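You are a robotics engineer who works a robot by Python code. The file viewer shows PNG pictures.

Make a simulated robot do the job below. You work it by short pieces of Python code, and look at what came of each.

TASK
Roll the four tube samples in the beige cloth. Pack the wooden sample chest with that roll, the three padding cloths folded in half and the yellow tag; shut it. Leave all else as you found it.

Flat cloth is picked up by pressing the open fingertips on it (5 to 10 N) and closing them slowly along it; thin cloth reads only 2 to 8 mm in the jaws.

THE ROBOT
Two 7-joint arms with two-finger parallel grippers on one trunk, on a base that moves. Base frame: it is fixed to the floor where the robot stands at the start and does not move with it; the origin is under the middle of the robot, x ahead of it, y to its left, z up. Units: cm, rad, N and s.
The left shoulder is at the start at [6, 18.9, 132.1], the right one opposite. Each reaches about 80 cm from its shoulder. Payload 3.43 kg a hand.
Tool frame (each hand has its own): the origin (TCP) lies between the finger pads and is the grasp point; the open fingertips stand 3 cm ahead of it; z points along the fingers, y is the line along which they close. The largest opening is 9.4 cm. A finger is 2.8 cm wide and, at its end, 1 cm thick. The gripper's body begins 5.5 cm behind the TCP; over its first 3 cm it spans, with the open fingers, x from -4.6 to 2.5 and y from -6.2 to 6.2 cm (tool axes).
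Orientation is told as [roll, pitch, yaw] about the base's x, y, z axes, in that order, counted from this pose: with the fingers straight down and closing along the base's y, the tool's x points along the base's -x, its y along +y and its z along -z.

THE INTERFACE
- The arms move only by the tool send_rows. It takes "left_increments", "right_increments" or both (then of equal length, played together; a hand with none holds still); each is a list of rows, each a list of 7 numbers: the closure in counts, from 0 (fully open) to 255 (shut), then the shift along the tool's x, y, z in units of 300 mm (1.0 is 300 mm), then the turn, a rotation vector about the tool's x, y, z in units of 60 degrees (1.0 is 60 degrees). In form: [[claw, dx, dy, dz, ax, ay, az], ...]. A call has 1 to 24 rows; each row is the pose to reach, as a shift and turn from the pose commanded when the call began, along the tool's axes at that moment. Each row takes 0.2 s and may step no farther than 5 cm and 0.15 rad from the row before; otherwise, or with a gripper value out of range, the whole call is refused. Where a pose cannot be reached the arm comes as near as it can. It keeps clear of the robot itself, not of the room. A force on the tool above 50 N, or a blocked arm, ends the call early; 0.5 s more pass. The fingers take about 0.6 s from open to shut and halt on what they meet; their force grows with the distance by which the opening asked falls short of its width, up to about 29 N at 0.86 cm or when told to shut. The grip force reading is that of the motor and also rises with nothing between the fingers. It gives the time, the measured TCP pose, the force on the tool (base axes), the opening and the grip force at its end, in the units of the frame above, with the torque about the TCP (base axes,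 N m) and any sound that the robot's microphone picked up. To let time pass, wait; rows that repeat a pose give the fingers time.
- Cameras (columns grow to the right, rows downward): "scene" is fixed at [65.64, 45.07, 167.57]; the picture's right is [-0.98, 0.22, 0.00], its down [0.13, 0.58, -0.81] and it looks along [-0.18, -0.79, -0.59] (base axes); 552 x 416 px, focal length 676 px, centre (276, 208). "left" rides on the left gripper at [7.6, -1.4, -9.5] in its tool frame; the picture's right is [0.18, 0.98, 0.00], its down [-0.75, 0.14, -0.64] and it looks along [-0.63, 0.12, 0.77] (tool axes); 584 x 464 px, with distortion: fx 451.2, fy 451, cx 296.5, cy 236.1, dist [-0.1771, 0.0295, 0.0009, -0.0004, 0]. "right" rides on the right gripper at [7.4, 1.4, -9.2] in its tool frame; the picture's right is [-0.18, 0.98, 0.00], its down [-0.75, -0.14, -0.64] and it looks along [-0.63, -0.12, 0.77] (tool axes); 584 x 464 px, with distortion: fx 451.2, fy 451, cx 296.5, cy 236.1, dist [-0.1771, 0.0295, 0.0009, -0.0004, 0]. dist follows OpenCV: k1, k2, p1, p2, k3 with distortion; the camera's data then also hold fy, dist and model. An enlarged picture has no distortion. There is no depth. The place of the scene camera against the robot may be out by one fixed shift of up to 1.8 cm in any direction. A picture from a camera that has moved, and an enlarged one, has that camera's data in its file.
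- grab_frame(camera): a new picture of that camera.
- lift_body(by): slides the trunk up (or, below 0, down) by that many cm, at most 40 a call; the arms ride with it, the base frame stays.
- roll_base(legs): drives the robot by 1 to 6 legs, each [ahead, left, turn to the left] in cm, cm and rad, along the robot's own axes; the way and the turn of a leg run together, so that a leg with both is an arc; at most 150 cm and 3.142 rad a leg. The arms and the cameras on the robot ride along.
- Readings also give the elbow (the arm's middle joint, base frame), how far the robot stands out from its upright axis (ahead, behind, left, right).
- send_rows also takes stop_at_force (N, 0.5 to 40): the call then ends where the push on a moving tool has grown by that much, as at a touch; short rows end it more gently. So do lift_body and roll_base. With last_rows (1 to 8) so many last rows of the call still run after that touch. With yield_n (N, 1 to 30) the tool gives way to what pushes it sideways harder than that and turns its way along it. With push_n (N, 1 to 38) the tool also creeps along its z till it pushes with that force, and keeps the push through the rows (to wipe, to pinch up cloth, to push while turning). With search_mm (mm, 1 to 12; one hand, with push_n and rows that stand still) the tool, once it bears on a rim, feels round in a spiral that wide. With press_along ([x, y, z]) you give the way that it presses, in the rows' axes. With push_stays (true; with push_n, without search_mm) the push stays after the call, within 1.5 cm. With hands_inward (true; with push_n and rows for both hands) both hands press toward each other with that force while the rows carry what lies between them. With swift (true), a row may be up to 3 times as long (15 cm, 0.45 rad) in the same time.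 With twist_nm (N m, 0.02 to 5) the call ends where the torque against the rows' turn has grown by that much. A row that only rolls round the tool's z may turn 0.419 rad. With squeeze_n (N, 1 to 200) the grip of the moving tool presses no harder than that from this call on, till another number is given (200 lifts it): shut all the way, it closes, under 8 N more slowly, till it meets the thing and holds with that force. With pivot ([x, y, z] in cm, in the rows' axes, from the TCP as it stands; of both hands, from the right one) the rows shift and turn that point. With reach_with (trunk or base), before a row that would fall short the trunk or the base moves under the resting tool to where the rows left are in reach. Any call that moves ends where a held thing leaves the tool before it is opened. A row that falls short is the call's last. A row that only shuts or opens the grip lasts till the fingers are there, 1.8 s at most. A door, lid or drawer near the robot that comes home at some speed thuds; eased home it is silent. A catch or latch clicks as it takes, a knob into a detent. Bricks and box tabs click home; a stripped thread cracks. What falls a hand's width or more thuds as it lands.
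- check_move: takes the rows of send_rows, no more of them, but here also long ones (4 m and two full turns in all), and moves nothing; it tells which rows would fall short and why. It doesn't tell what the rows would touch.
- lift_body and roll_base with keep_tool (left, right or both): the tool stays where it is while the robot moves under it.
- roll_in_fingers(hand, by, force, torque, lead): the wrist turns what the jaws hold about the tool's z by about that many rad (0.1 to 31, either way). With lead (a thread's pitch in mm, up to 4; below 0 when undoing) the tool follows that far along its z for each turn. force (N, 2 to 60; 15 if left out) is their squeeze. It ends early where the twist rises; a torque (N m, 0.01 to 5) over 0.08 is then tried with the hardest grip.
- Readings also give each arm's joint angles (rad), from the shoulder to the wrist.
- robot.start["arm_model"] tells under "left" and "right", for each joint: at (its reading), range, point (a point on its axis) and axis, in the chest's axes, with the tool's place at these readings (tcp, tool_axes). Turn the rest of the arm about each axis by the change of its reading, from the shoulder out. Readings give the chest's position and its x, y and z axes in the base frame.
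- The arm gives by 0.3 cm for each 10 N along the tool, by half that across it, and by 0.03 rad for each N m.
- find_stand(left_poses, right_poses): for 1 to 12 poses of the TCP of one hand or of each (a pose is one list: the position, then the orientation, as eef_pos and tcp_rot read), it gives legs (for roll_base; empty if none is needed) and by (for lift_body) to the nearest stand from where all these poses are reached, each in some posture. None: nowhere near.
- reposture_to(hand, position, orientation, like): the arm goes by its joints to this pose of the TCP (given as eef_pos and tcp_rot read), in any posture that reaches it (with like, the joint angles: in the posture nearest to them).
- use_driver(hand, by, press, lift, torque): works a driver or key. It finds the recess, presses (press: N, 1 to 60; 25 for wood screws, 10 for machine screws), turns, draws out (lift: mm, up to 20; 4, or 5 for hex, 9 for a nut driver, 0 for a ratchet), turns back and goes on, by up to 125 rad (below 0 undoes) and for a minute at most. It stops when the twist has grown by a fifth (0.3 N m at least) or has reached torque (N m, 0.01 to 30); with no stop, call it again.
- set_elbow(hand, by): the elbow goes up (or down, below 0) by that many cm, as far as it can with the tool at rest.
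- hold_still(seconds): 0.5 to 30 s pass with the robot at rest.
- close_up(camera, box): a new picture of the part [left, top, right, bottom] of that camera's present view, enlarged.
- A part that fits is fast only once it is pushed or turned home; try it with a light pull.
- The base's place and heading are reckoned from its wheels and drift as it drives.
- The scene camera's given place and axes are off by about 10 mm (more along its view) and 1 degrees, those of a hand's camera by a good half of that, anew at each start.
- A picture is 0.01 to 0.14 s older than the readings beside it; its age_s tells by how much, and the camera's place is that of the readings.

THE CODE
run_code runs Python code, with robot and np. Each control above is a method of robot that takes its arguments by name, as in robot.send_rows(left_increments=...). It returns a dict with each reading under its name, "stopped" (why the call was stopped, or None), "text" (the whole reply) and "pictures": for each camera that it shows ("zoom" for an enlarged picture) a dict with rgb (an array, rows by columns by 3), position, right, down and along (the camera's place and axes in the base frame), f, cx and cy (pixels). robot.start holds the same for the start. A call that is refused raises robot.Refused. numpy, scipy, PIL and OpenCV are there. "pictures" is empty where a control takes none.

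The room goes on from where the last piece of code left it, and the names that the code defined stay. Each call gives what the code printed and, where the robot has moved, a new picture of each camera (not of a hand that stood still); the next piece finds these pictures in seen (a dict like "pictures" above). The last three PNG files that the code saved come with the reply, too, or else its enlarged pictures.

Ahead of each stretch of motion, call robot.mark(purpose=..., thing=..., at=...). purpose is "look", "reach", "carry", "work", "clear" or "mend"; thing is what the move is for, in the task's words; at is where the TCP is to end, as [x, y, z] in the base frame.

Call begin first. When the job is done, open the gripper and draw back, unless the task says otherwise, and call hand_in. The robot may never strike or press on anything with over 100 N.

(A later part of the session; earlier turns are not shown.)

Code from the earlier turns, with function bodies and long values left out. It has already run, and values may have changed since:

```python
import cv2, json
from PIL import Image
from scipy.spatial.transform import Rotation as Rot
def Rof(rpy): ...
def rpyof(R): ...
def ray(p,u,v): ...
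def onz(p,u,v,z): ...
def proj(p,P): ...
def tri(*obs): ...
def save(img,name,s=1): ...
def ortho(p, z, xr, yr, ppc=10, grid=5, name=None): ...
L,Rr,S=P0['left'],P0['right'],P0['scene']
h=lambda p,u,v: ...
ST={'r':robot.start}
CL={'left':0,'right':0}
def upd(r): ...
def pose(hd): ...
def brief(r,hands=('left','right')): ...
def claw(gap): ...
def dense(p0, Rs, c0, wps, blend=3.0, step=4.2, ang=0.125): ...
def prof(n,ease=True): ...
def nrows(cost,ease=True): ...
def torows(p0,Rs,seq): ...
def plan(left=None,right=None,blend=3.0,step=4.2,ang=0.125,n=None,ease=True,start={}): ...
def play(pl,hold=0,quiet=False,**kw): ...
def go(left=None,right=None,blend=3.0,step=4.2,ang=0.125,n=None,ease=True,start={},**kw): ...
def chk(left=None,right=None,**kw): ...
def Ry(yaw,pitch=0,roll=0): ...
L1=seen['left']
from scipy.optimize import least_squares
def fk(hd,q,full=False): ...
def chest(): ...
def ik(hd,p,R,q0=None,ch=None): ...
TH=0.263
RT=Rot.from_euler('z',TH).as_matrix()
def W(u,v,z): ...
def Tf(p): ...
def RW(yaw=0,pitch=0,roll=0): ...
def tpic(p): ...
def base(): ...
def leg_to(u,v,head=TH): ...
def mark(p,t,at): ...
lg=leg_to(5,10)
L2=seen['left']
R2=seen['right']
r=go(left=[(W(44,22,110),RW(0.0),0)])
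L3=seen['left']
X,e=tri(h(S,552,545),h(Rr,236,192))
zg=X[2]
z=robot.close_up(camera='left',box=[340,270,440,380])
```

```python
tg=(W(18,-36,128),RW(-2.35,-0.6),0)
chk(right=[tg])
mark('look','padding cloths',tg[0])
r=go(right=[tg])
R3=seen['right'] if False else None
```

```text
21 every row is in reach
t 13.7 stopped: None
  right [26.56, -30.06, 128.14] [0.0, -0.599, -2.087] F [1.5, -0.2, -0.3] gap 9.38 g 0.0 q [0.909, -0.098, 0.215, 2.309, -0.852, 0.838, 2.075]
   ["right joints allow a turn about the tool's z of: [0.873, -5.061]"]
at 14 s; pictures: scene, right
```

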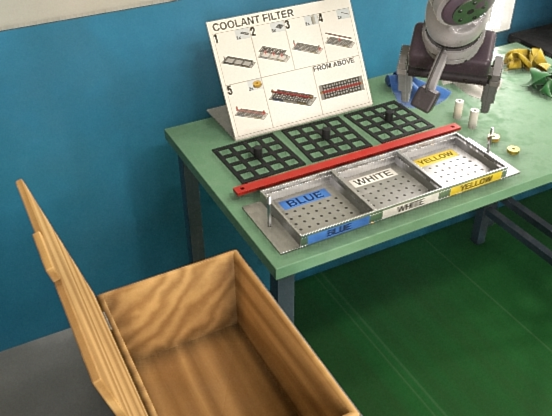

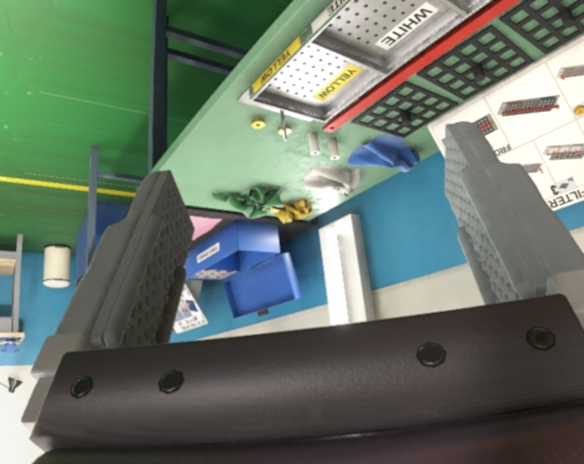

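```python
R3=seen['right']
def zoom(cam,box,name,rot=True,s=1.4):
    z=robot.close_up(camera=cam,box=[int(b) for b in box])['pictures']['zoom']
    save(z['rgb'][::-1,::-1] if rot else z['rgb'],name,s);return z
zoom('right',[195,130,430,260],'a.png');zoom('right',[150,190,330,345],'b.png');zoom('right',[0,140,180,400],'c.png');
```

```text
at 14 s; pictures: a.png, b.png, c.png
```

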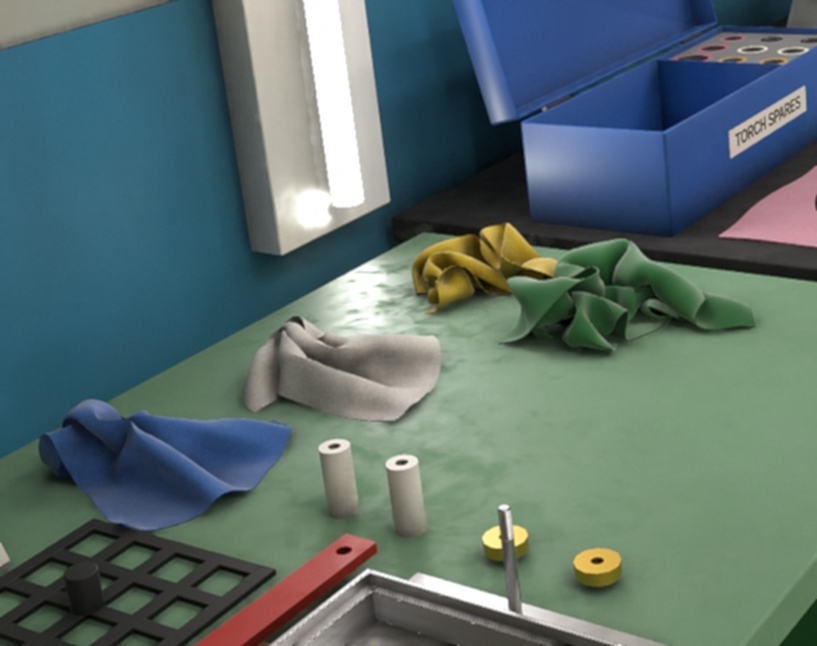

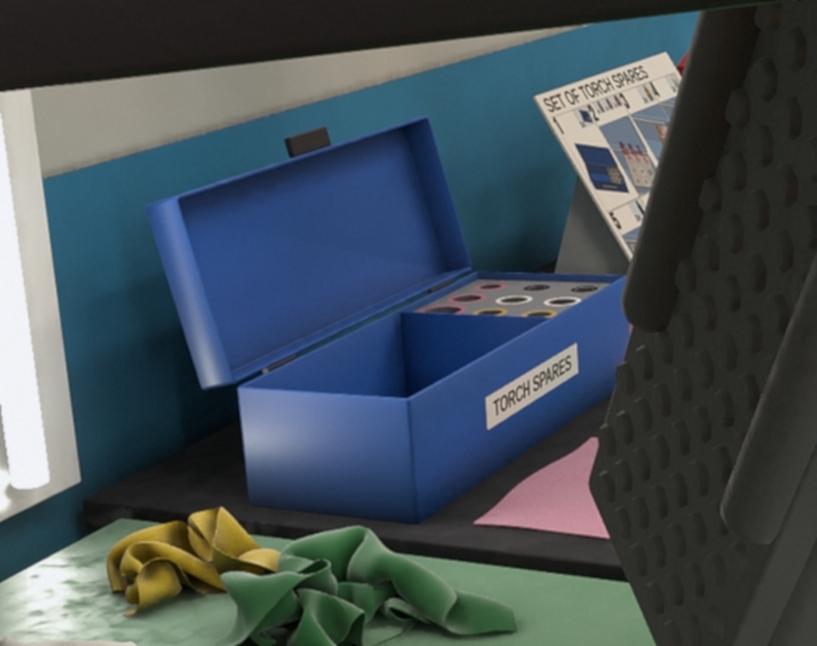

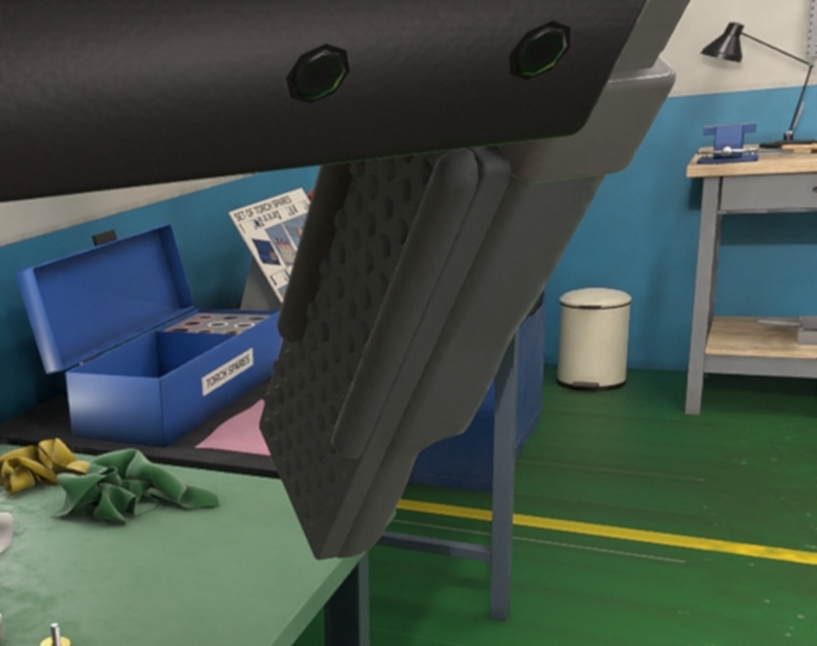

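```python
tg=(W(22,56,128),RW(1.75,-0.6),0)
tr=(W(42,-6,122),RW(0,0),0)
chk(left=[tg],right=[tr])
mark('look','padding cloths',tg[0])
r=go(left=[tg],right=[tr])
```

```text
21 every row is in reach
t 19.1 stopped: None
  left [6.68, 59.8, 128.14] [0.0, -0.599, 2.01] F [-0.5, 0.2, 0.1] gap 9.38 g 0.0 q [0.85, -0.305, 0.387, 2.335, -1.0, 0.548, 1.721]
  right [42.11, 5.11, 121.91] [0.003, -0.002, 0.262] F [0.2, 0.2, 0.1] gap 9.38 g 0.0 q [-0.075, 0.15, 0.239, 2.079, 0.005, 0.67, 0.08]
   ["left joints allow a turn about the tool's z of: [4.712, -1.222]", "right joints allow a turn about the tool's z of: [2.793, -2.967]"]
at 19 s; pictures: scene, right, left
```

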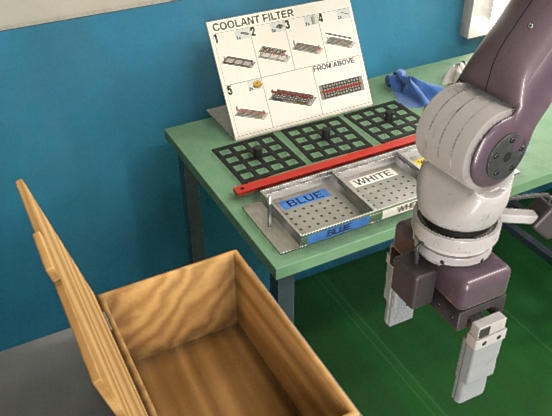

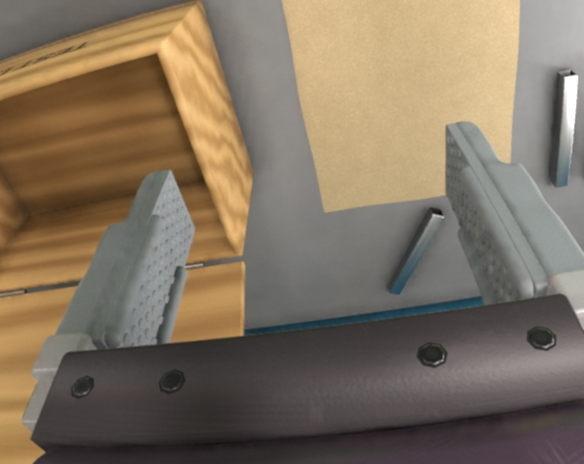

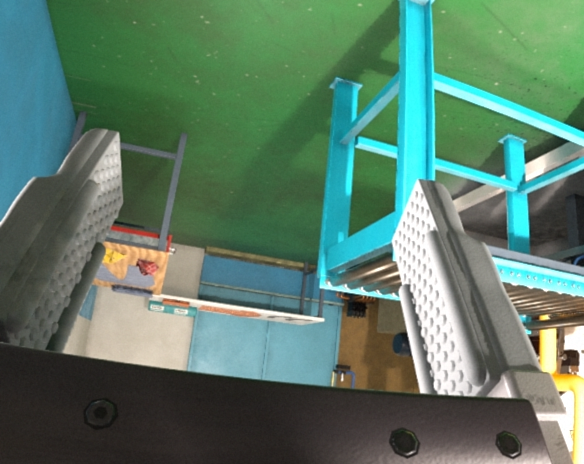

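```python
L4=seen['left'];R4=seen['right']
zoom('left',[80,200,200,310],'a.png');zoom('left',[60,100,340,350],'b.png');zoom('left',[300,0,584,400],'c.png');
for uv in [(345,82),(418,2),(513,140),(183,135),(82,115)]: print(uv,Tf(onz(L4,*uv,0)))
```

```text
(345, 82) [-42.862 214.663   0.   ]
(418, 2) [-45.793 154.529   0.   ]
(513, 140) [-148.902  215.598    0.   ]
(183, 135) [ 25.652 311.137   0.   ]
(82, 115) [ 89.879 313.597   0.   ]
at 19 s; pictures: a.png, b.png, c.png
```

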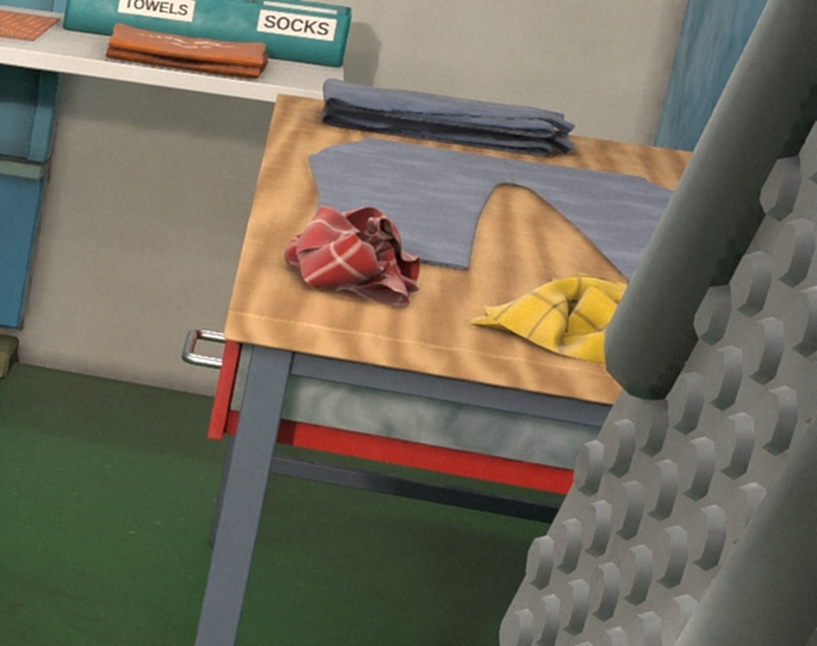

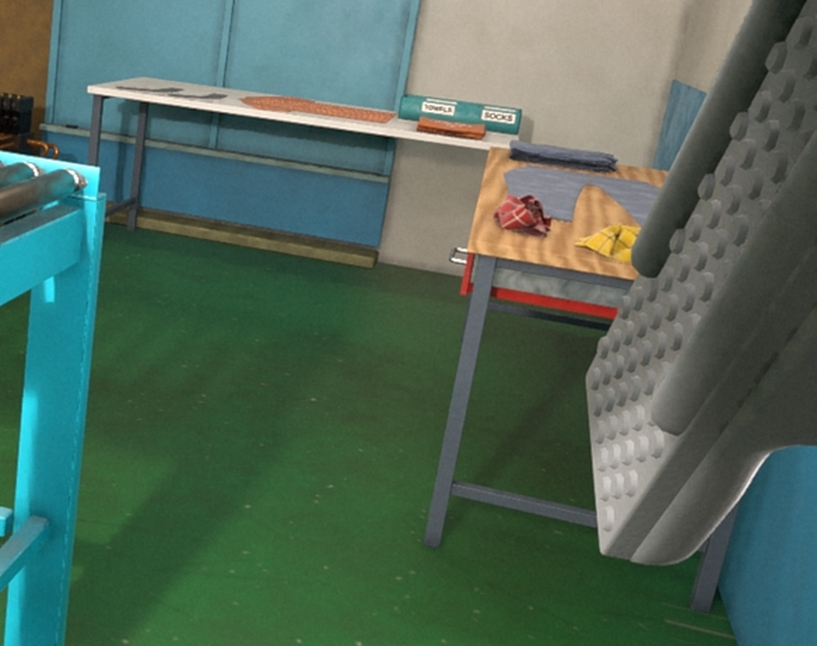

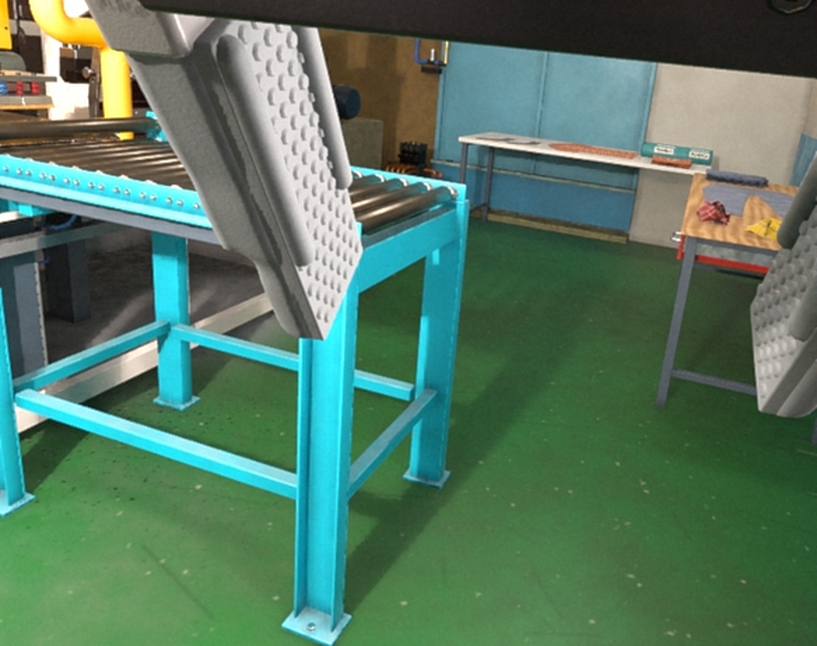

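```python
b=base();bu,bv=Tf([b[0],b[1],0])[:2];print(bu,bv,ST['r']['stands out'])
def chkrows(hd,seq):
    p0,Rs=pose(hd);r=robot.check_move(**{hd+'_increments':torows(p0,Rs,[(p,R,0) for p,R in seq])});return r['text']
for z in (85,70):
    seq=[(W(40,bv,z),RW(0))]+[(W(bu+d,bv,z),RW(0)) for d in range(32,8,-2)]
    print(z,chkrows('right',seq))
seq=[(W(40,bv,85),RW(0))]+[(W(bu+d,bv,80),RW(0,1.0)) for d in range(28,2,-2)]
print(chkrows('right',seq))
```

```text
4.365005987826022 9.750467820891622 [42.0, 26.0, 49.0, 27.0]
85 right hand would fall short: row 9, 10, 11, 12, 13 (row 9: the arm would meet the robot's body; short by 1.9 cm and 0.0 rad; the last pose is in reach with the trunk moved by -45.0 cm; with reach_with the robot looks for a place from which the rows are in reach)
70 right hand would fall short: row 7, 8, 9, 10, 11, 12, 13 (row 7: the arm would meet the robot's body; short by 0.5 cm and 0.0 rad; the last pose is in reach with the trunk moved by -60.0 cm; with reach_with the robot looks for a place from which the rows are in reach)
right hand would fall short: row 2, 3, 4, 5, 6, 7, 8, 14 (row 2: joint 6 at its end (1 is at the shoulder); short by 2.7 cm and 0.297 rad; the last pose is in reach with the trunk moved by -5.0 cm; with reach_with the robot looks for a place from which the rows are in reach)
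at 19 s; pictures: scene
```

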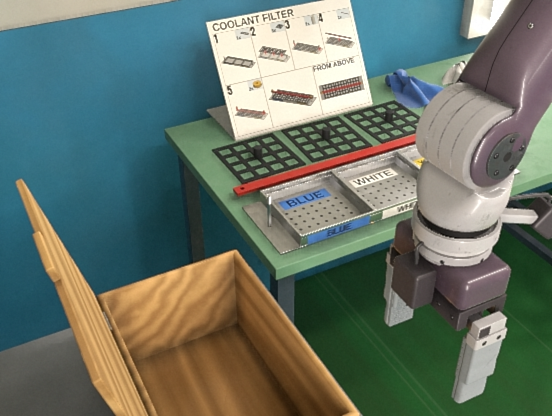

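```python
lg=leg_to(16.5,7);print(lg)
mark('reach','tube sample',W(34,53,118))
r=upd(robot.roll_base(legs=[lg]));brief(r,());print(base(),Tf([*base()[:2],0]),r['stands out'])
if not r['stopped']:
    r=upd(robot.lift_body(by=-9));brief(r);print(r['chest position'])
```

```text
[12.12670620370742, -2.786864551519765, -0.006000000000000005]
t 20.9 stopped: None
[14.29  11.38   0.264] [16.757  7.274  0.   ] [42.0, 26.0, 49.0, 27.0]
t 22.5 stopped: None
  left [19.31, 60.12, 119.16] [0.0, -0.599, 2.004] F [-0.4, 0.4, 0.0] gap 9.38 g 0.0 q [0.846, -0.3, 0.382, 2.34, -1.004, 0.546, 1.728]
  right [54.34, 5.3, 112.91] [0.0, 0.0, 0.256] F [-0.1, -0.1, -0.1] gap 9.38 g 0.0 q [-0.079, 0.148, 0.246, 2.075, 0.0, 0.67, 0.087]
[14.22, 11.45, 123.43]
at 23 s; pictures: scene, right, left
```

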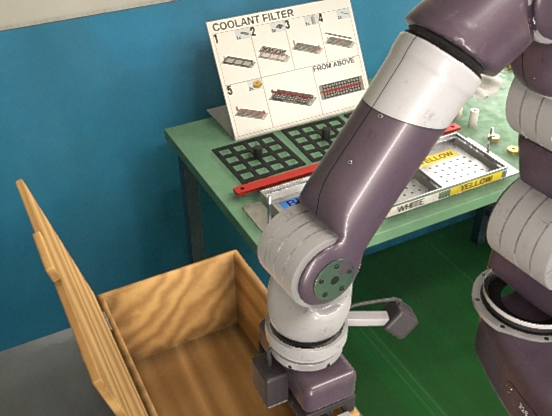

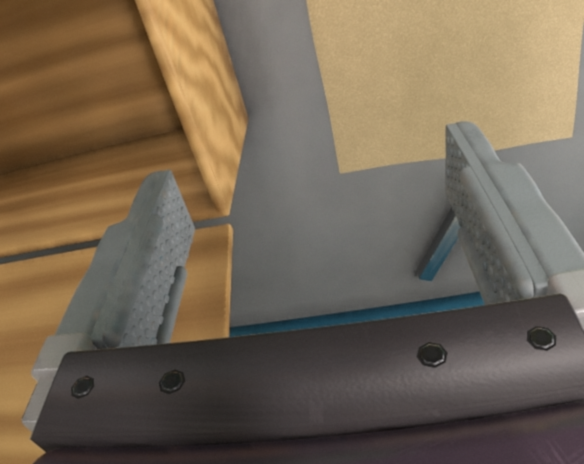

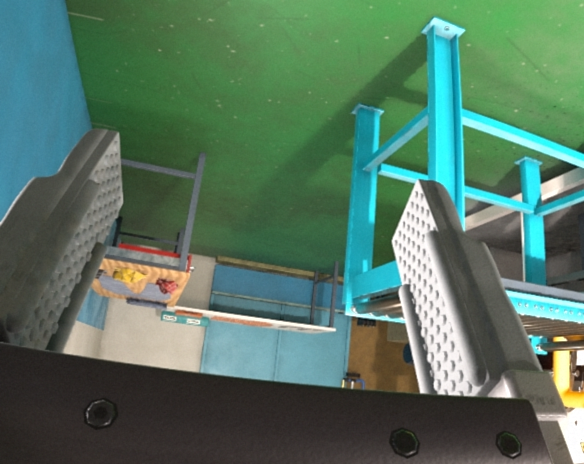

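```python
R5=seen['right']
tg=(W(42,50,97),RW(np.pi/2),0)
mark('reach','tube sample',tg[0])
r=go(left=[(tg[0],tg[1],claw(6))])
```

```text
t 25.4 stopped: None
  left [27.56, 59.22, 96.96] [-0.002, 0.003, 1.838] F [-0.2, -0.1, 0.0] gap 5.88 g 0.0 q [0.89, 0.764, 0.003, 2.276, 0.042, 0.099, 0.641]
   ["left joints allow a turn about the tool's z of: [3.665, -2.443]"]
at 25 s; pictures: scene, left
```

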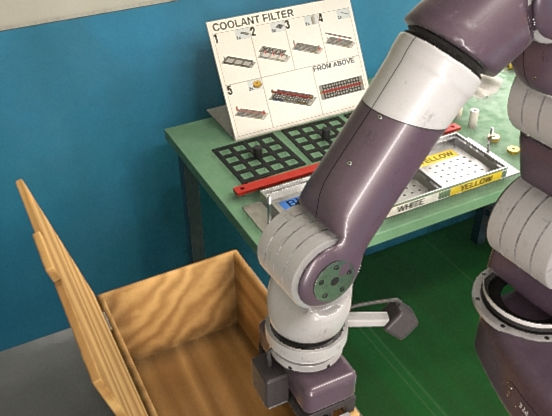

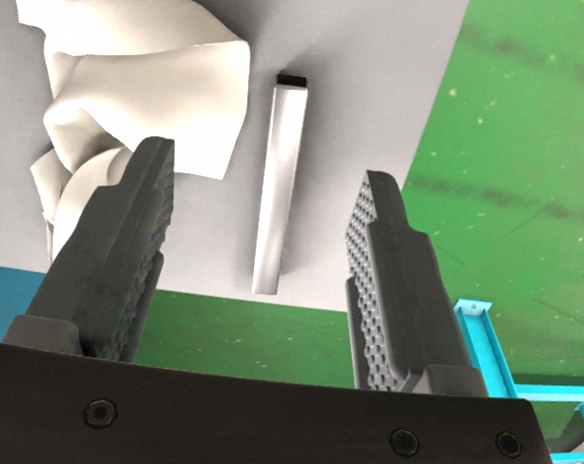

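```python
L5=seen['left']
z1=zoom('left',[255,55,335,125],'a.png',rot=False,s=1);z2=zoom('left',[225,250,305,320],'b.png',rot=False,s=1)
print(z1['rgb'].shape,{k:v for k,v in z1.items() if k!='rgb'})
def crop(p,box,s=6):
    x0,y0,x1,y1=box;im=Image.fromarray(p['rgb'][y0:y1,x0:x1]).resize(((x1-x0)*s,(y1-y0)*s),Image.BICUBIC);a=np.array(im)
    for x in range((x0//10+1)*10,x1,10): cv2.line(a,(int((x-x0+.5)*s),0),(int((x-x0+.5)*s),8),(255,0,0),1);cv2.putText(a,str(x),(int((x-x0)*s)-10,20),0,.35,(255,0,0),1)
    for y in range((y0//10+1)*10,y1,10): cv2.line(a,(0,int((y-y0+.5)*s)),(8,int((y-y0+.5)*s)),(255,0,0),1);cv2.putText(a,str(y),(10,int((y-y0+.5)*s)+4),0,.35,(255,0,0),1)
    return a
save(np.vstack([crop(L1,(390,50,530,145)),crop(L2,(220,0,360,115))]),'c.png')
```

```text
(462, 584, 3) {'position': array([ 31.05,  52.36, 106.45]), 'right': array([-0.9  , -0.436,  0.001]), 'down': array([-0.334,  0.692,  0.64 ]), 'along': array([-0.28 ,  0.576, -0.769]), 'f': 2789.8, 'cx': 301.2, 'cy': 1157.5, 'age_s': 0.05}
at 25 s; pictures: a.png, b.png, c.png
```

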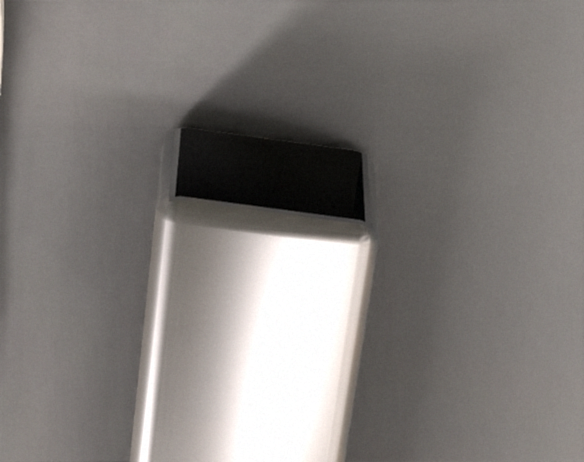

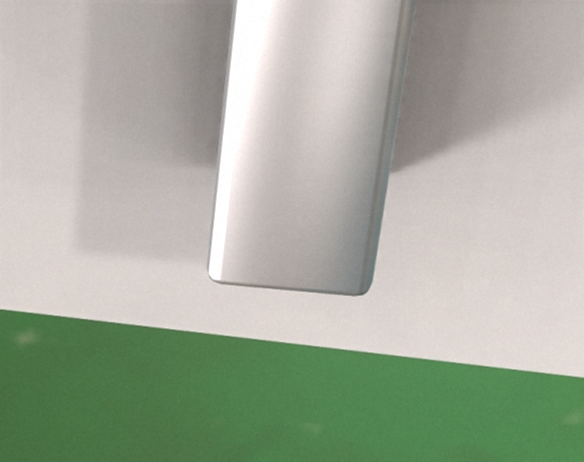

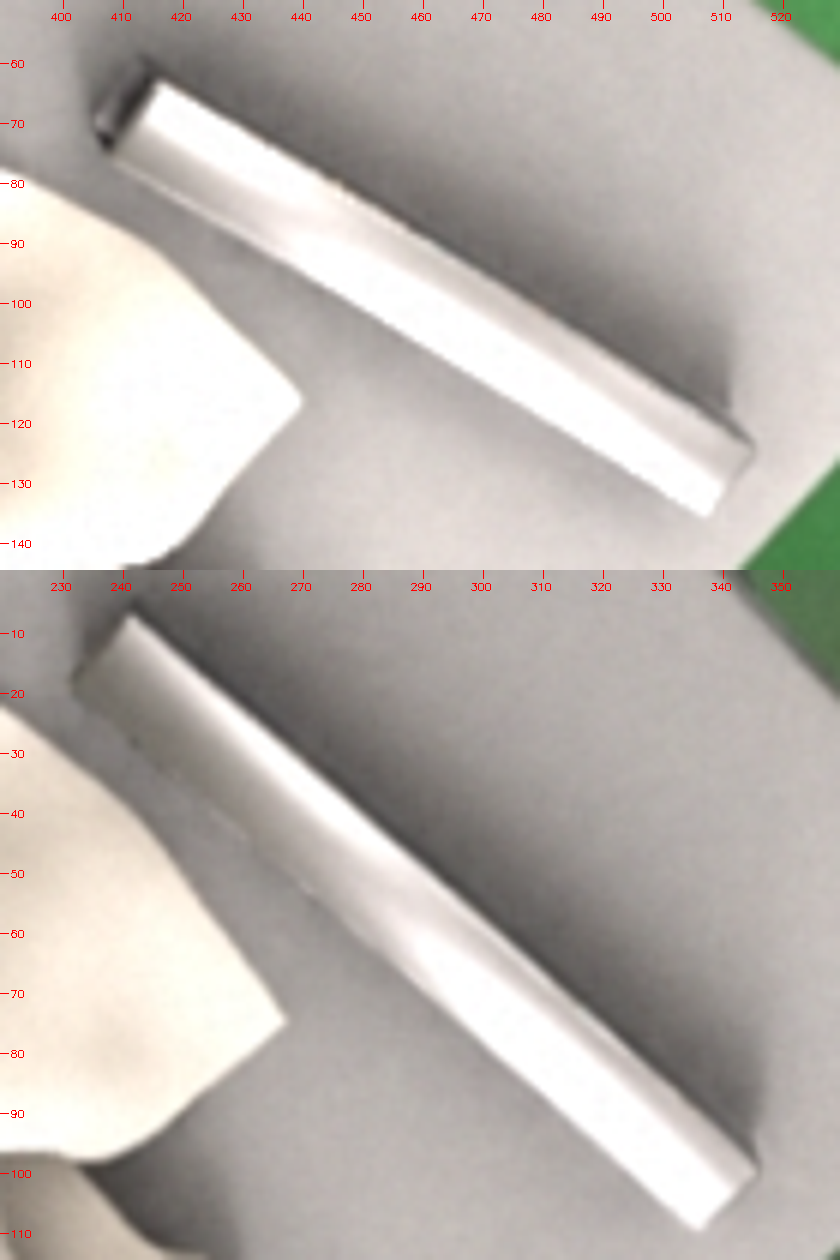

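```python
for n,o in dict(near=[(L1,412.5,69),(L2,237.5,13),(z1,268,226)],far=[(L1,512,130.5),(L2,341,104.5),(z2,289,289)],clothcorner=[(L1,440,116),(L2,267,74.5),(L5,223,180)]).items():
    X,e=tri(*o);print(n,Tf(X),e)
for zt in (82.5,83,83.5):
    a=Tf(onz(z1,158,215,zt));b_=Tf(onz(z1,377,236,zt));c=Tf(onz(z2,208,282,zt));d=Tf(onz(z2,373,296,zt))
    print(zt,a,b_,c,d,np.linalg.norm(a-b_),np.linalg.norm(c-d),np.linalg.norm((a+b_-c-d)/2))
def tips(hd,gap=None):
    p,R=pose(hd);g=(gap if gap is not None else ST['r'][hd+'_finger_gap'])/2
    return np.array([p+R@np.array([x,s*(g+t),3.0]) for s in(-1,1) for t in(0,1) for x in(1.4,-1.4)])
im=cv2.resize(L5['rgb'],None,fx=2,fy=2,interpolation=cv2.INTER_CUBIC)
for u,v in proj(L5,tips('left')): cv2.circle(im,(int(2*u+.5),int(2*v+.5)),3,(255,0,0),-1)
save(im,'a.png')
```

```text
near [42.065 50.769 82.676] [0.7, 0.18, 0.82]
far [41.209 66.711 83.487] [0.46, 0.26, 0.37]
clothcorner [45.225 58.001 82.087] [0.7, 0.21, 0.57]
82.5 [43.069 51.797 82.5  ] [41.155 51.625 82.5  ] [42.167 68.353 82.5  ] [40.207 68.229 82.5  ] 1.9215897298977327 1.9641720647728917 16.605864478004058
83 [43.08  51.603 83.   ] [41.206 51.434 83.   ] [42.197 67.813 83.   ] [40.278 67.692 83.   ] 1.881473034075234 1.9231663849237712 16.259186722722134
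83.5 [43.091 51.409 83.5  ] [41.257 51.243 83.5  ] [42.227 67.273 83.5  ] [40.348 67.155 83.5  ] 1.841356338252736 1.8821607050746514 15.912508967440218
at 25 s; pictures: a.png
```

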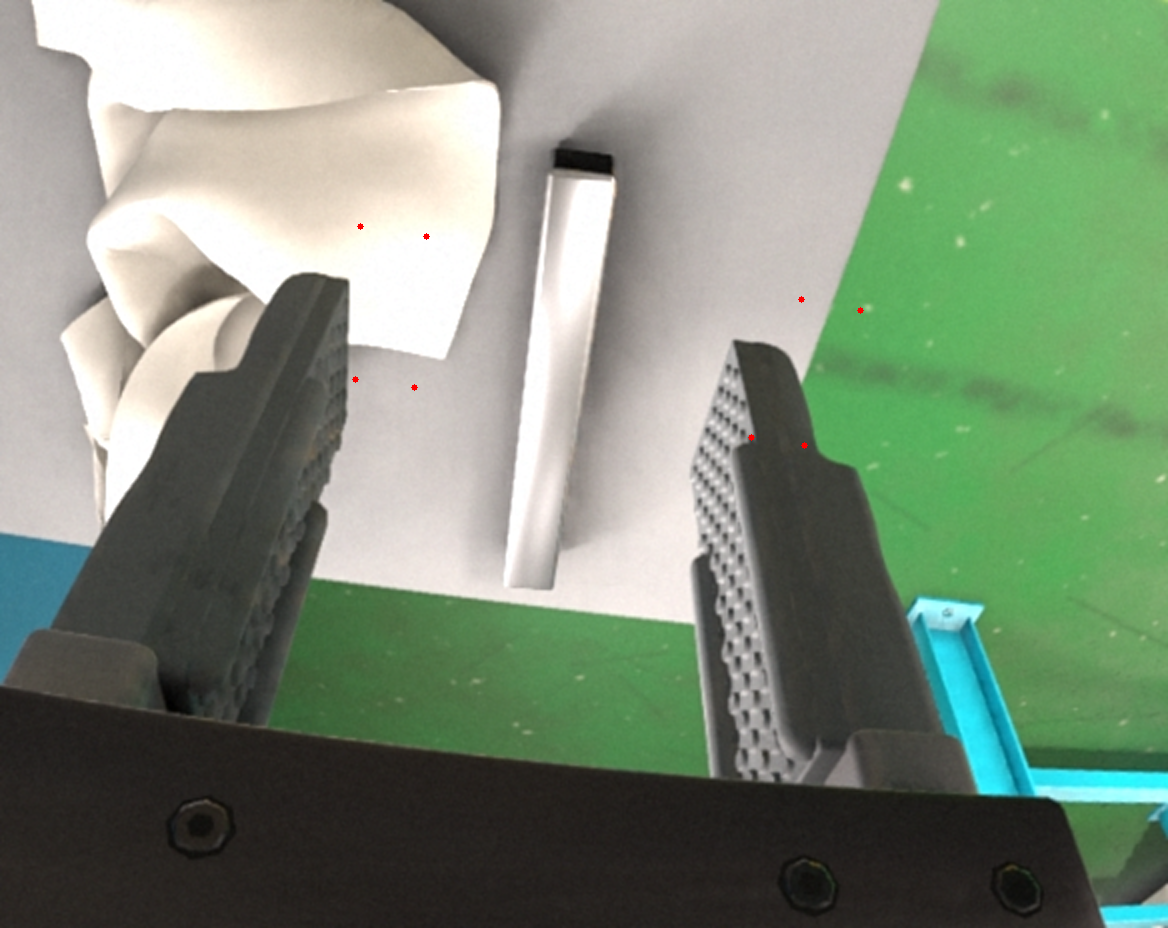

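```python
zs={}
zs['l1']=robot.close_up(camera='left',box=[110,120,230,240])['pictures']['zoom']
zs['l2']=robot.close_up(camera='left',box=[310,150,430,270])['pictures']['zoom']
zs['r1']=robot.close_up(camera='right',box=[110,150,230,270])['pictures']['zoom']
zs['r2']=robot.close_up(camera='right',box=[405,105,525,225])['pictures']['zoom']
def ticks(a,st=50):
    a=np.array(a).copy()
    for x in range(st,a.shape[1],st): cv2.line(a,(x,0),(x,8),(255,0,0),1);cv2.putText(a,str(x),(x-10,20),0,.35,(255,0,0),1)
    for y in range(st,a.shape[0],st): cv2.line(a,(0,y),(8,y),(255,0,0),1);cv2.putText(a,str(y),(10,y+4),0,.35,(255,0,0),1)
    return a
save(np.hstack([zs['l1']['rgb'],zs['l2']['rgb']]),'a.png');save(np.hstack([zs['r1']['rgb'],zs['r2']['rgb']]),'b.png')
print([z['rgb'].shape for z in zs.values()])
save(np.vstack([np.hstack([crop(L1,(60,115,160,225),5),crop(L1,(370,165,470,275),5)])]),'c.png')
```

```text
[(462, 584, 3), (462, 584, 3), (462, 584, 3), (462, 584, 3)]
at 25 s; pictures: a.png, b.png, c.png
```

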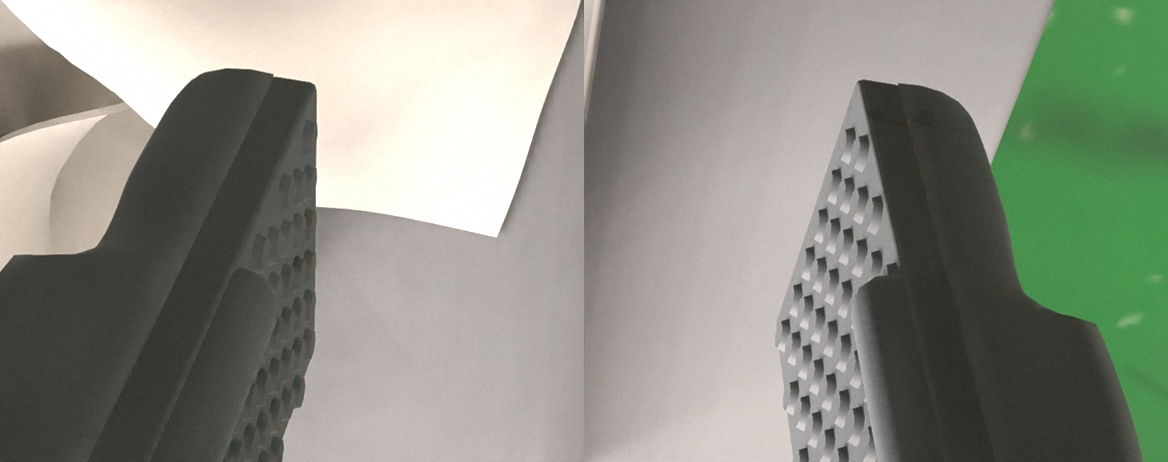

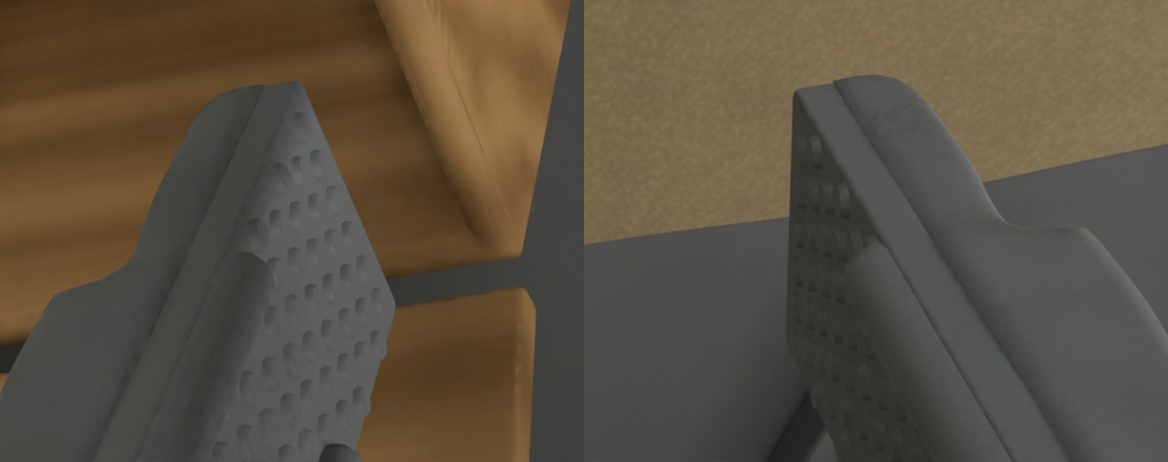

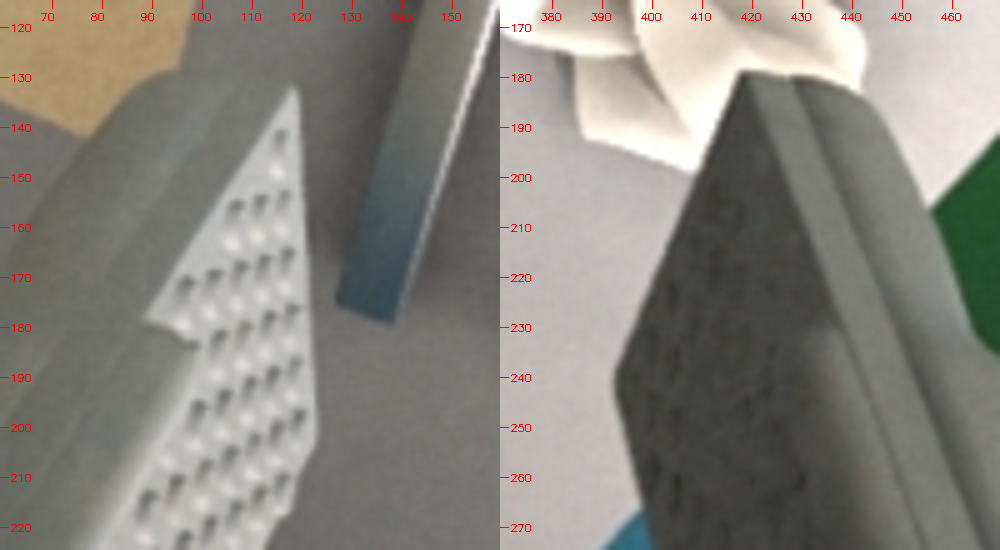

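```python
NOM={'left':np.array([7.6,-1.4,-9.5]),'right':np.array([7.4,1.4,-9.2])}
def camR(p): return np.stack([p['right'],p['down'],p['along']],1)
# nominal camera in tool frame, from the present readings
CN={}
for hd,p in (('left',L5),('right',R5)):
    t,R=pose(hd);CN[hd]=(R.T@(p['position']-t),R.T@camR(p));print(hd,CN[hd])
def corr(p,hd,x):
    q=dict(p);C=camR(p);q['position']=p['position']+C@x[:3];C2=C@Rot.from_rotvec(x[3:6]).as_matrix()
    q['right'],q['down'],q['along']=C2.T;return q
def intool(p,hd):
    q=dict(p);q['position']=CN[hd][0];q['right'],q['down'],q['along']=CN[hd][1].T;return q
FT=[('left',zs['l1'],(1.4,-2.94),(317,82)),('left',zs['l1'],(-1.4,-2.94),(314,350)),('left',zs['l2'],(1.4,2.94),(276,80)),('left',zs['l2'],(-1.4,2.94),(193,320)),
('left',L1,(1.4,-4.69),(119,131)),('left',L1,(-1.4,-4.69),(123,203)),('left',L1,(1.4,4.69),(418,178.5)),('left',L1,(-1.4,4.69),(392.3,240)),
('right',zs['r1'],(1.4,-4.69),(301,81)),('right',zs['r1'],(-1.4,-4.69),(396,303)),('right',zs['r2'],(1.4,4.69),(210,90)),('right',zs['r2'],(-1.4,4.69),(202,350))]
def sub(p,u,v,w=4):
    g=cv2.cvtColor(p['rgb'],cv2.COLOR_RGB2GRAY).astype(np.float32);c=cv2.cornerSubPix(g,np.array([[[u,v]]],np.float32),(w,w),(-1,-1),(3,40,.01))[0,0]
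    return (float(c[0]),float(c[1])) if np.hypot(c[0]-u,c[1]-v)<2.5 else (u,v)
IM={'L0':('left',L,0),'R0':('right',Rr,0),'L1':('left',L1,0),'L2':('left',L2,1),'R2':('right',R2,1),'L3':('left',L3,1),'R4':('right',R4,1),'R5':('right',R5,2),'L5':('left',L5,2),'z1':('left',z1,2),'z2':('left',z2,2)}
OB={'cNR':[('L0',242,7.5)],'cFR':[('L0',275,252),('R0',545,196.5),('R2',371,199),('R4',325,212),('R5',339,173)],'cFL':[('L3',221,260),('R5',573,137)],
'tNL':[('L1',562,89),('L2',405,72)],'tFL':[('L1',318,347),('L2',133,310)],'tNR':[('R0',113,136)],
'bNL':[('L0',172.5,53.5),('R0',451.5,41),('R2',280,8),('R4',202,2)],'bFL':[('L0',209,210),('R4',252,175),('R5',247,122)],
'lid':[('L0',191.5,304),('R2',316,237),('R4',244,263),('R5',232,226)],
'g1':[('L1',301,7),('L3',456,22)],'g2':[('L1',339,13),('L3',507,17)],'g3':[('L1',327,75),('L3',503,101)],'g4':[('L1',292,69),('L3',455,106)],
'wc':[('L1',440,116),('L2',267,74.5),('L5',223,180)],'pc':[('L1',201,288),('L3',377,367)],
't4n':[('L1',412.5,69),('L2',237.5,13),('z1',268,226)],'t4f':[('L1',512,130.5),('L2',341,104.5),('z2',289,289)]}
for k in ('cNR','cFR','cFL','tNL','wc'): OB[k]=[(n,*sub(IM[n][1],u,v)) for n,u,v in OB[k]]
ONT=['cNR','cFR','cFL','tNL','tFL','tNR','bNL','bFL']
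def ba(OB,IM,ONT,verbose=True):
    keys=list(OB);X0=[tri(*[(IM[n][1],u,v) for n,u,v in OB[k]])[0] if len(OB[k])>1 else onz(IM[OB[k][0][0]][1],*OB[k][0][1:],81.3) for k in keys]
    names=list(IM)
    def f(x,rep=False):
        cx={'left':x[0:6],'right':x[6:12]};zt=x[12];fp=x[13:16];bd=np.r_[np.zeros(3),x[16:22]].reshape(3,3);X=x[22:].reshape(-1,3);res=[]
        for hd,p,(a,b_),uv in FT:
            P=[a+np.sign(a)*fp[0],b_+np.sign(b_)*fp[1],3+fp[2]];res+=list((proj(corr(intool(p,hd),hd,cx[hd]),P)[0]-uv)*451/p['f']/0.7)
        for k,P in zip(keys,X):
            for n,u,v in OB[k]:
                hd,p,bi=IM[n];Q=Rot.from_euler('z',bd[bi,2]).apply(P)+[bd[bi,0],bd[bi,1],0]
                e=(proj(corr(p,hd,cx[hd]),Q)[0]-[u,v])*451/p['f'];res+=list(e/2.0)
                if rep:print(k,n,e.round(1),end='; ')
            if k in ONT:res.append((P[2]-zt)/.15)
        for hd in cx: res+=list(cx[hd][:3]/.6)+list(cx[hd][3:]/.01)
        res+=list(fp/.07)+list((bd[1:]/[.3,.3,.005]).ravel())
        return np.array(res)
    s=least_squares(f,np.r_[np.zeros(12),81.3,np.zeros(9),np.ravel(X0)],loss='soft_l1');x=s.x
    if verbose:
        f(x,True);print('\n',x[:6],x[6:12],'zt',x[12],x[13:16],x[16:22],s.fun[:24].round(1))
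        for k,P in zip(keys,x[22:].reshape(-1,3)):print(k,Tf(Rot.from_euler('z',x[21]).apply(P)+[x[19],x[20],0]).round(2))
    return x
xb=ba(OB,IM,ONT)
CX={'left':xb[:6],'right':xb[6:12]}
```

```text
left (array([ 7.566, -1.574, -9.464]), array([[ 0.183, -0.754, -0.631],
       [ 0.983,  0.138,  0.119],
       [-0.003, -0.642,  0.766]]))
right (array([ 7.559,  1.33 , -9.19 ]), array([[-0.184, -0.755, -0.63 ],
       [ 0.983, -0.142, -0.117],
       [-0.001, -0.64 ,  0.768]]))
cNR L0 [-0.  0.]; cFR L0 [ 0.1 -0.6]; cFR R0 [ 0.6 -0.4]; cFR R2 [-0.9  0. ]; cFR R4 [-0.3  0. ]; cFR R5 [0.4 0.6]; cFL L3 [ 0.2 -1.9]; cFL R5 [0.2 1.4]; tNL L1 [ 0.  -0.7]; tNL L2 [-0.1  0.6]; tFL L1 [-0.1 -0.3]; tFL L2 [0.1 0.2]; tNR R0 [ 0. -0.]; bNL L0 [-0.1 -0.6]; bNL R0 [1.  0.4]; bNL R2 [-0.9  0.4]; bNL R4 [ 0.1 -0.3]; bFL L0 [-0.   1.7]; bFL R4 [ 0.2 -0.4]; bFL R5 [-0.2 -0.5]; lid L0 [-0.9 -0.3]; lid R2 [-0.1  0.3]; lid R4 [0.6 0.3]; lid R5 [ 0.2 -0.2]; g1 L1 [-0.  0.]; g1 L3 [ 0. -0.]; g2 L1 [-0.2  0.5]; g2 L3 [ 0.1 -0.4]; g3 L1 [-0.5  0.8]; g3 L3 [ 0.2 -0.7]; g4 L1 [-0.7  1. ]; g4 L3 [ 0.3 -0.8]; wc L1 [ 0.2 -0.3]; wc L2 [-0.3  0.6]; wc L5 [ 0.1 -0.1]; pc L1 [ 0.5 -0.3]; pc L3 [-0.4  0.3]; t4n L1 [ 0.6 -0.2]; t4n L2 [-0.2  1. ]; t4n z1 [ 0.2 -0.3]; t4f L1 [ 0.4 -1. ]; t4f L2 [-0.4  0.6]; t4f z2 [-0.1  0.1]; 
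 [ 1.109 -0.594 -0.13  -0.001  0.001 -0.001] [-0.445 -0.054 -1.575 -0.008  0.001 -0.001] zt 79.59152731168159 [-0.037  0.063  0.003] [ 0.094 -0.009  0.003 -0.097  0.05   0.001] [ 0.2  0.1  0.2 -0.5 -0.2 -0.9 -0.   1.9 -0.1  0.5 -0.1 -0.6  0.2 -0.4 -0.2  1.5 -0.3 -0.1  0.1  0.4  0.3  0.7 -0.2 -4. ]
cNR [37.16 -8.2  79.59]
cFR [73.31 -8.19 79.59]
cFL [73.08 19.12 79.61]
tNL [31.92 71.16 79.59]
tFL [96.31 71.69 79.59]
tNR [ 33.52 -66.82  79.59]
bNL [ 41.61 -16.93  79.58]
bFL [ 64.99 -16.95  79.58]
lid [ 64.58 -16.31  97.79]
g1 [41.78 35.85 81.47]
g2 [40.21 39.89 81.61]
g3 [47.3  42.65 81.6 ]
g4 [49.02 38.7  80.93]
wc [44.47 59.01 80.2 ]
pc [91.6  44.24 79.81]
t4n [41.05 51.23 81.58]
t4f [40.17 67.74 82.11]
at 25 s; pictures: none, as the robot has not moved
```

```python
ZT=79.6
def cp(p,hd): return tpic(corr(p,hd,CX[hd]))
def tpose(hd):
    p,R=pose(hd);return Tf(p),RT.T@R
a=ortho(cp(R4,'right'),ZT+2,(55,98),(-12,38),14,5);b=ortho(cp(L3,'left'),ZT+2,(55,98),(-12,38),14,5)
save(np.hstack([a,b]),'a.png')
save(np.hstack([crop(R4,(380,200,460,300),6),crop(L3,(70,250,150,350),6)]),'b.png')
for zt in (ZT+2,):
    a=onz(cp(z1,'left'),158,215,zt);b_=onz(cp(z1,'left'),377,236,zt);c=onz(cp(z2,'left'),208,282,zt);d=onz(cp(z2,'left'),373,296,zt)
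    print(zt,a,b_,c,d,np.linalg.norm(a-b_),np.linalg.norm(c-d),np.linalg.norm((a+b_-c-d)/2),(a+b_+c+d)/4)
```

```text
81.6 [42.046 51.331 81.6  ] [40.082 51.152 81.6  ] [41.101 68.341 81.6  ] [39.087 68.213 81.6  ] 1.972310637151871 2.0175077004610635 17.063628527910893 [40.579 59.759 81.6  ]
at 25 s; pictures: a.png, b.png
```

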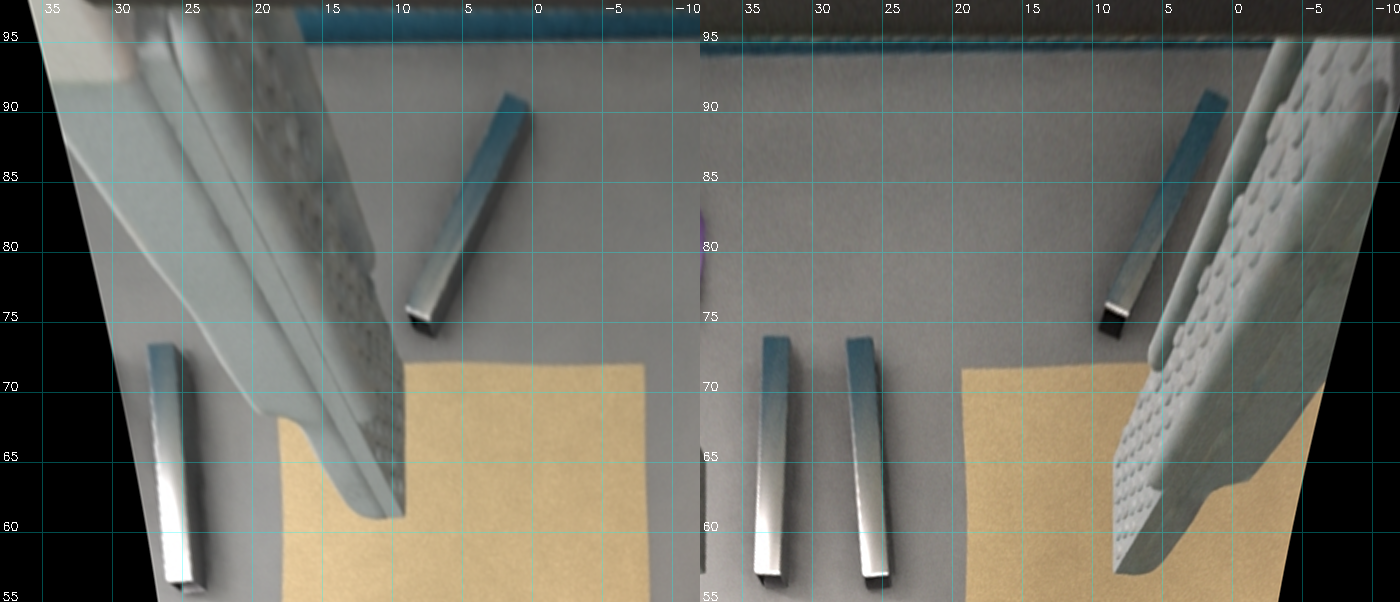

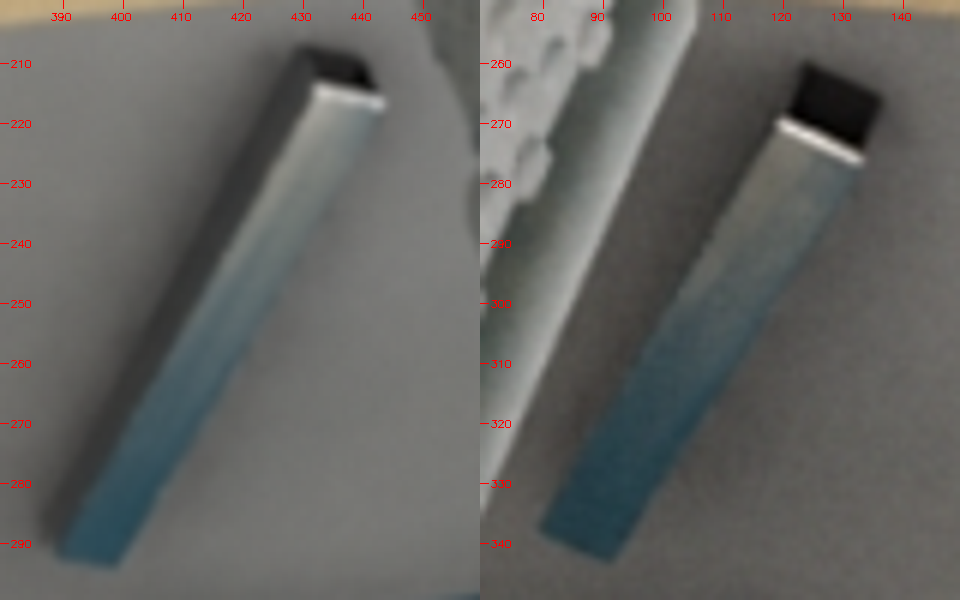

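```python
def RL(yaw=0,pitch=0,roll=0): return Rof([roll,pitch,yaw])   # orientation in table frame
def ikT(hd,p,R,q0=None,dz=0):
    c,A=chest();return ik(hd,RT@np.array(p,float),RT@R,q0,(c+[0,0,dz],A))
def tipat(p,R): return np.array(p,float)-3*R[:,2]     # TCP for a fingertip-centre place
d3=np.array([np.cos(-.43),np.sin(-.43),0]);c3=np.array([83.45,4.7,ZT])
for hd in ('right','left'):
  for off in (0,2,3.5):
    for pit in (-.3,-.45,-.6):
        R=RL(-.43,pit);p=tipat(c3-off*d3+[0,0,.3+1.4*np.sin(-pit)],R)
        print(hd,off,pit,[round(ikT(hd,p,R,dz=dz)[1],1) for dz in (0,-4,-8)])
```

```text
right 0 -0.3 [1.5, 0.5, 0.0]
right 0 -0.45 [0.1, 0.0, 0.0]
right 0 -0.6 [0.0, 0.0, 0.0]
right 2 -0.3 [0.4, 0.0, 0.0]
right 2 -0.45 [0.0, 0.0, 0.0]
right 2 -0.6 [0.0, 0.0, 0.0]
right 3.5 -0.3 [0.0, 0.0, 0.0]
right 3.5 -0.45 [0.0, 0.0, 0.0]
right 3.5 -0.6 [0.0, 0.0, 0.0]
left 0 -0.3 [1.5, 0.5, 0.0]
left 0 -0.45 [0.0, 0.0, 0.0]
left 0 -0.6 [0.0, 0.0, 0.0]
left 2 -0.3 [0.0, 0.0, 0.0]
left 2 -0.45 [0.0, 0.0, 0.0]
left 2 -0.6 [0.0, 0.0, 0.0]
left 3.5 -0.3 [0.0, 0.0, 0.0]
left 3.5 -0.45 [0.0, 0.0, 0.0]
left 3.5 -0.6 [0.0, 0.0, 0.0]
at 25 s; pictures: none, as the robot has not moved
```

```python
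def TW(w):   # waypoints in table frame (p,R,gap) -> base frame
    return [(None if x[0] is None else RT@np.array(x[0],float),None if len(x)<2 or x[1] is None else RT@x[1],None if len(x)<3 or x[2] is None else claw(x[2])) for x in w]
def goT(left=None,right=None,**kw): return go(left=None if left is None else TW(left),right=None if right is None else TW(right),**kw)
def chkT(left=None,right=None,**kw): return chk(left=None if left is None else TW(left),right=None if right is None else TW(right),**kw)
def markT(p,t,at): mark(p,t,RT@np.array(at,float))
def brief(r,hands=('left','right')):
    print('t',r.get('clock'),'stopped:',r.get('stopped'))
    for hd in hands:
        if hd+'_eef_pos' in r:
            p,R=tpose(hd);print(' ',hd,'T',p.round(2),rpyof(R).round(3),'F',Tf(r[hd+'_contact_force']).round(1),'gap',r[hd+'_finger_gap'],'g',r[hd+'_finger_force'],'q',np.round(r[hd+'_joint angles'],2))
    ex=[l for l in r['text'].split('\n') if not l.startswith(('left_','right_','left joints','right joints','clock','chest','stands','trunk','robot x'))]
    if ex: print('  ',ex)
def grip(left=None,right=None,n=1,**kw):
    a={}
    for hd,g in (('left',left),('right',right)):
        if g is not None: CL[hd]=claw(g);a[hd+'_increments']=[[CL[hd],0,0,0,0,0,0]]*n
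    r=upd(robot.send_rows(**a,**kw));brief(r,[k[:-11] for k in a]);return r
R3g=RL(-.43,-.42);g3=tipat(c3-1.3*d3+[0,0,.35+1.4*np.sin(.42)],R3g)
R4g=RL(np.pi/2+.057);g4=np.array([40.58,59.76,83.7])
lw=[(g4+[0,0,5],R4g,4.4),(g4,R4g,4.4)];rw=[(g3-11*R3g[:,2],R3g,6)]
chkT(lw,rw)
markT('reach','tube samples',g4)
r=goT(lw,rw)
```

```text
10 every row is in reach
t 27.9 stopped: None
  left T [40.56 59.78 83.75] [ 0.002 -0.002  1.627] F [0.  0.  0.2] gap 4.28 g 0.1 q [ 1.08  1.23  0.02  1.78 -0.01  0.12  0.56]
  right T [77.02  7.63 93.3 ] [ 0.002 -0.417 -0.425] F [-0.1 -0.3  0.3] gap 6.15 g 0.0 q [-0.45  1.13  0.28  0.98 -0.62  0.56  1.37]
at 28 s; pictures: scene, right, left
```

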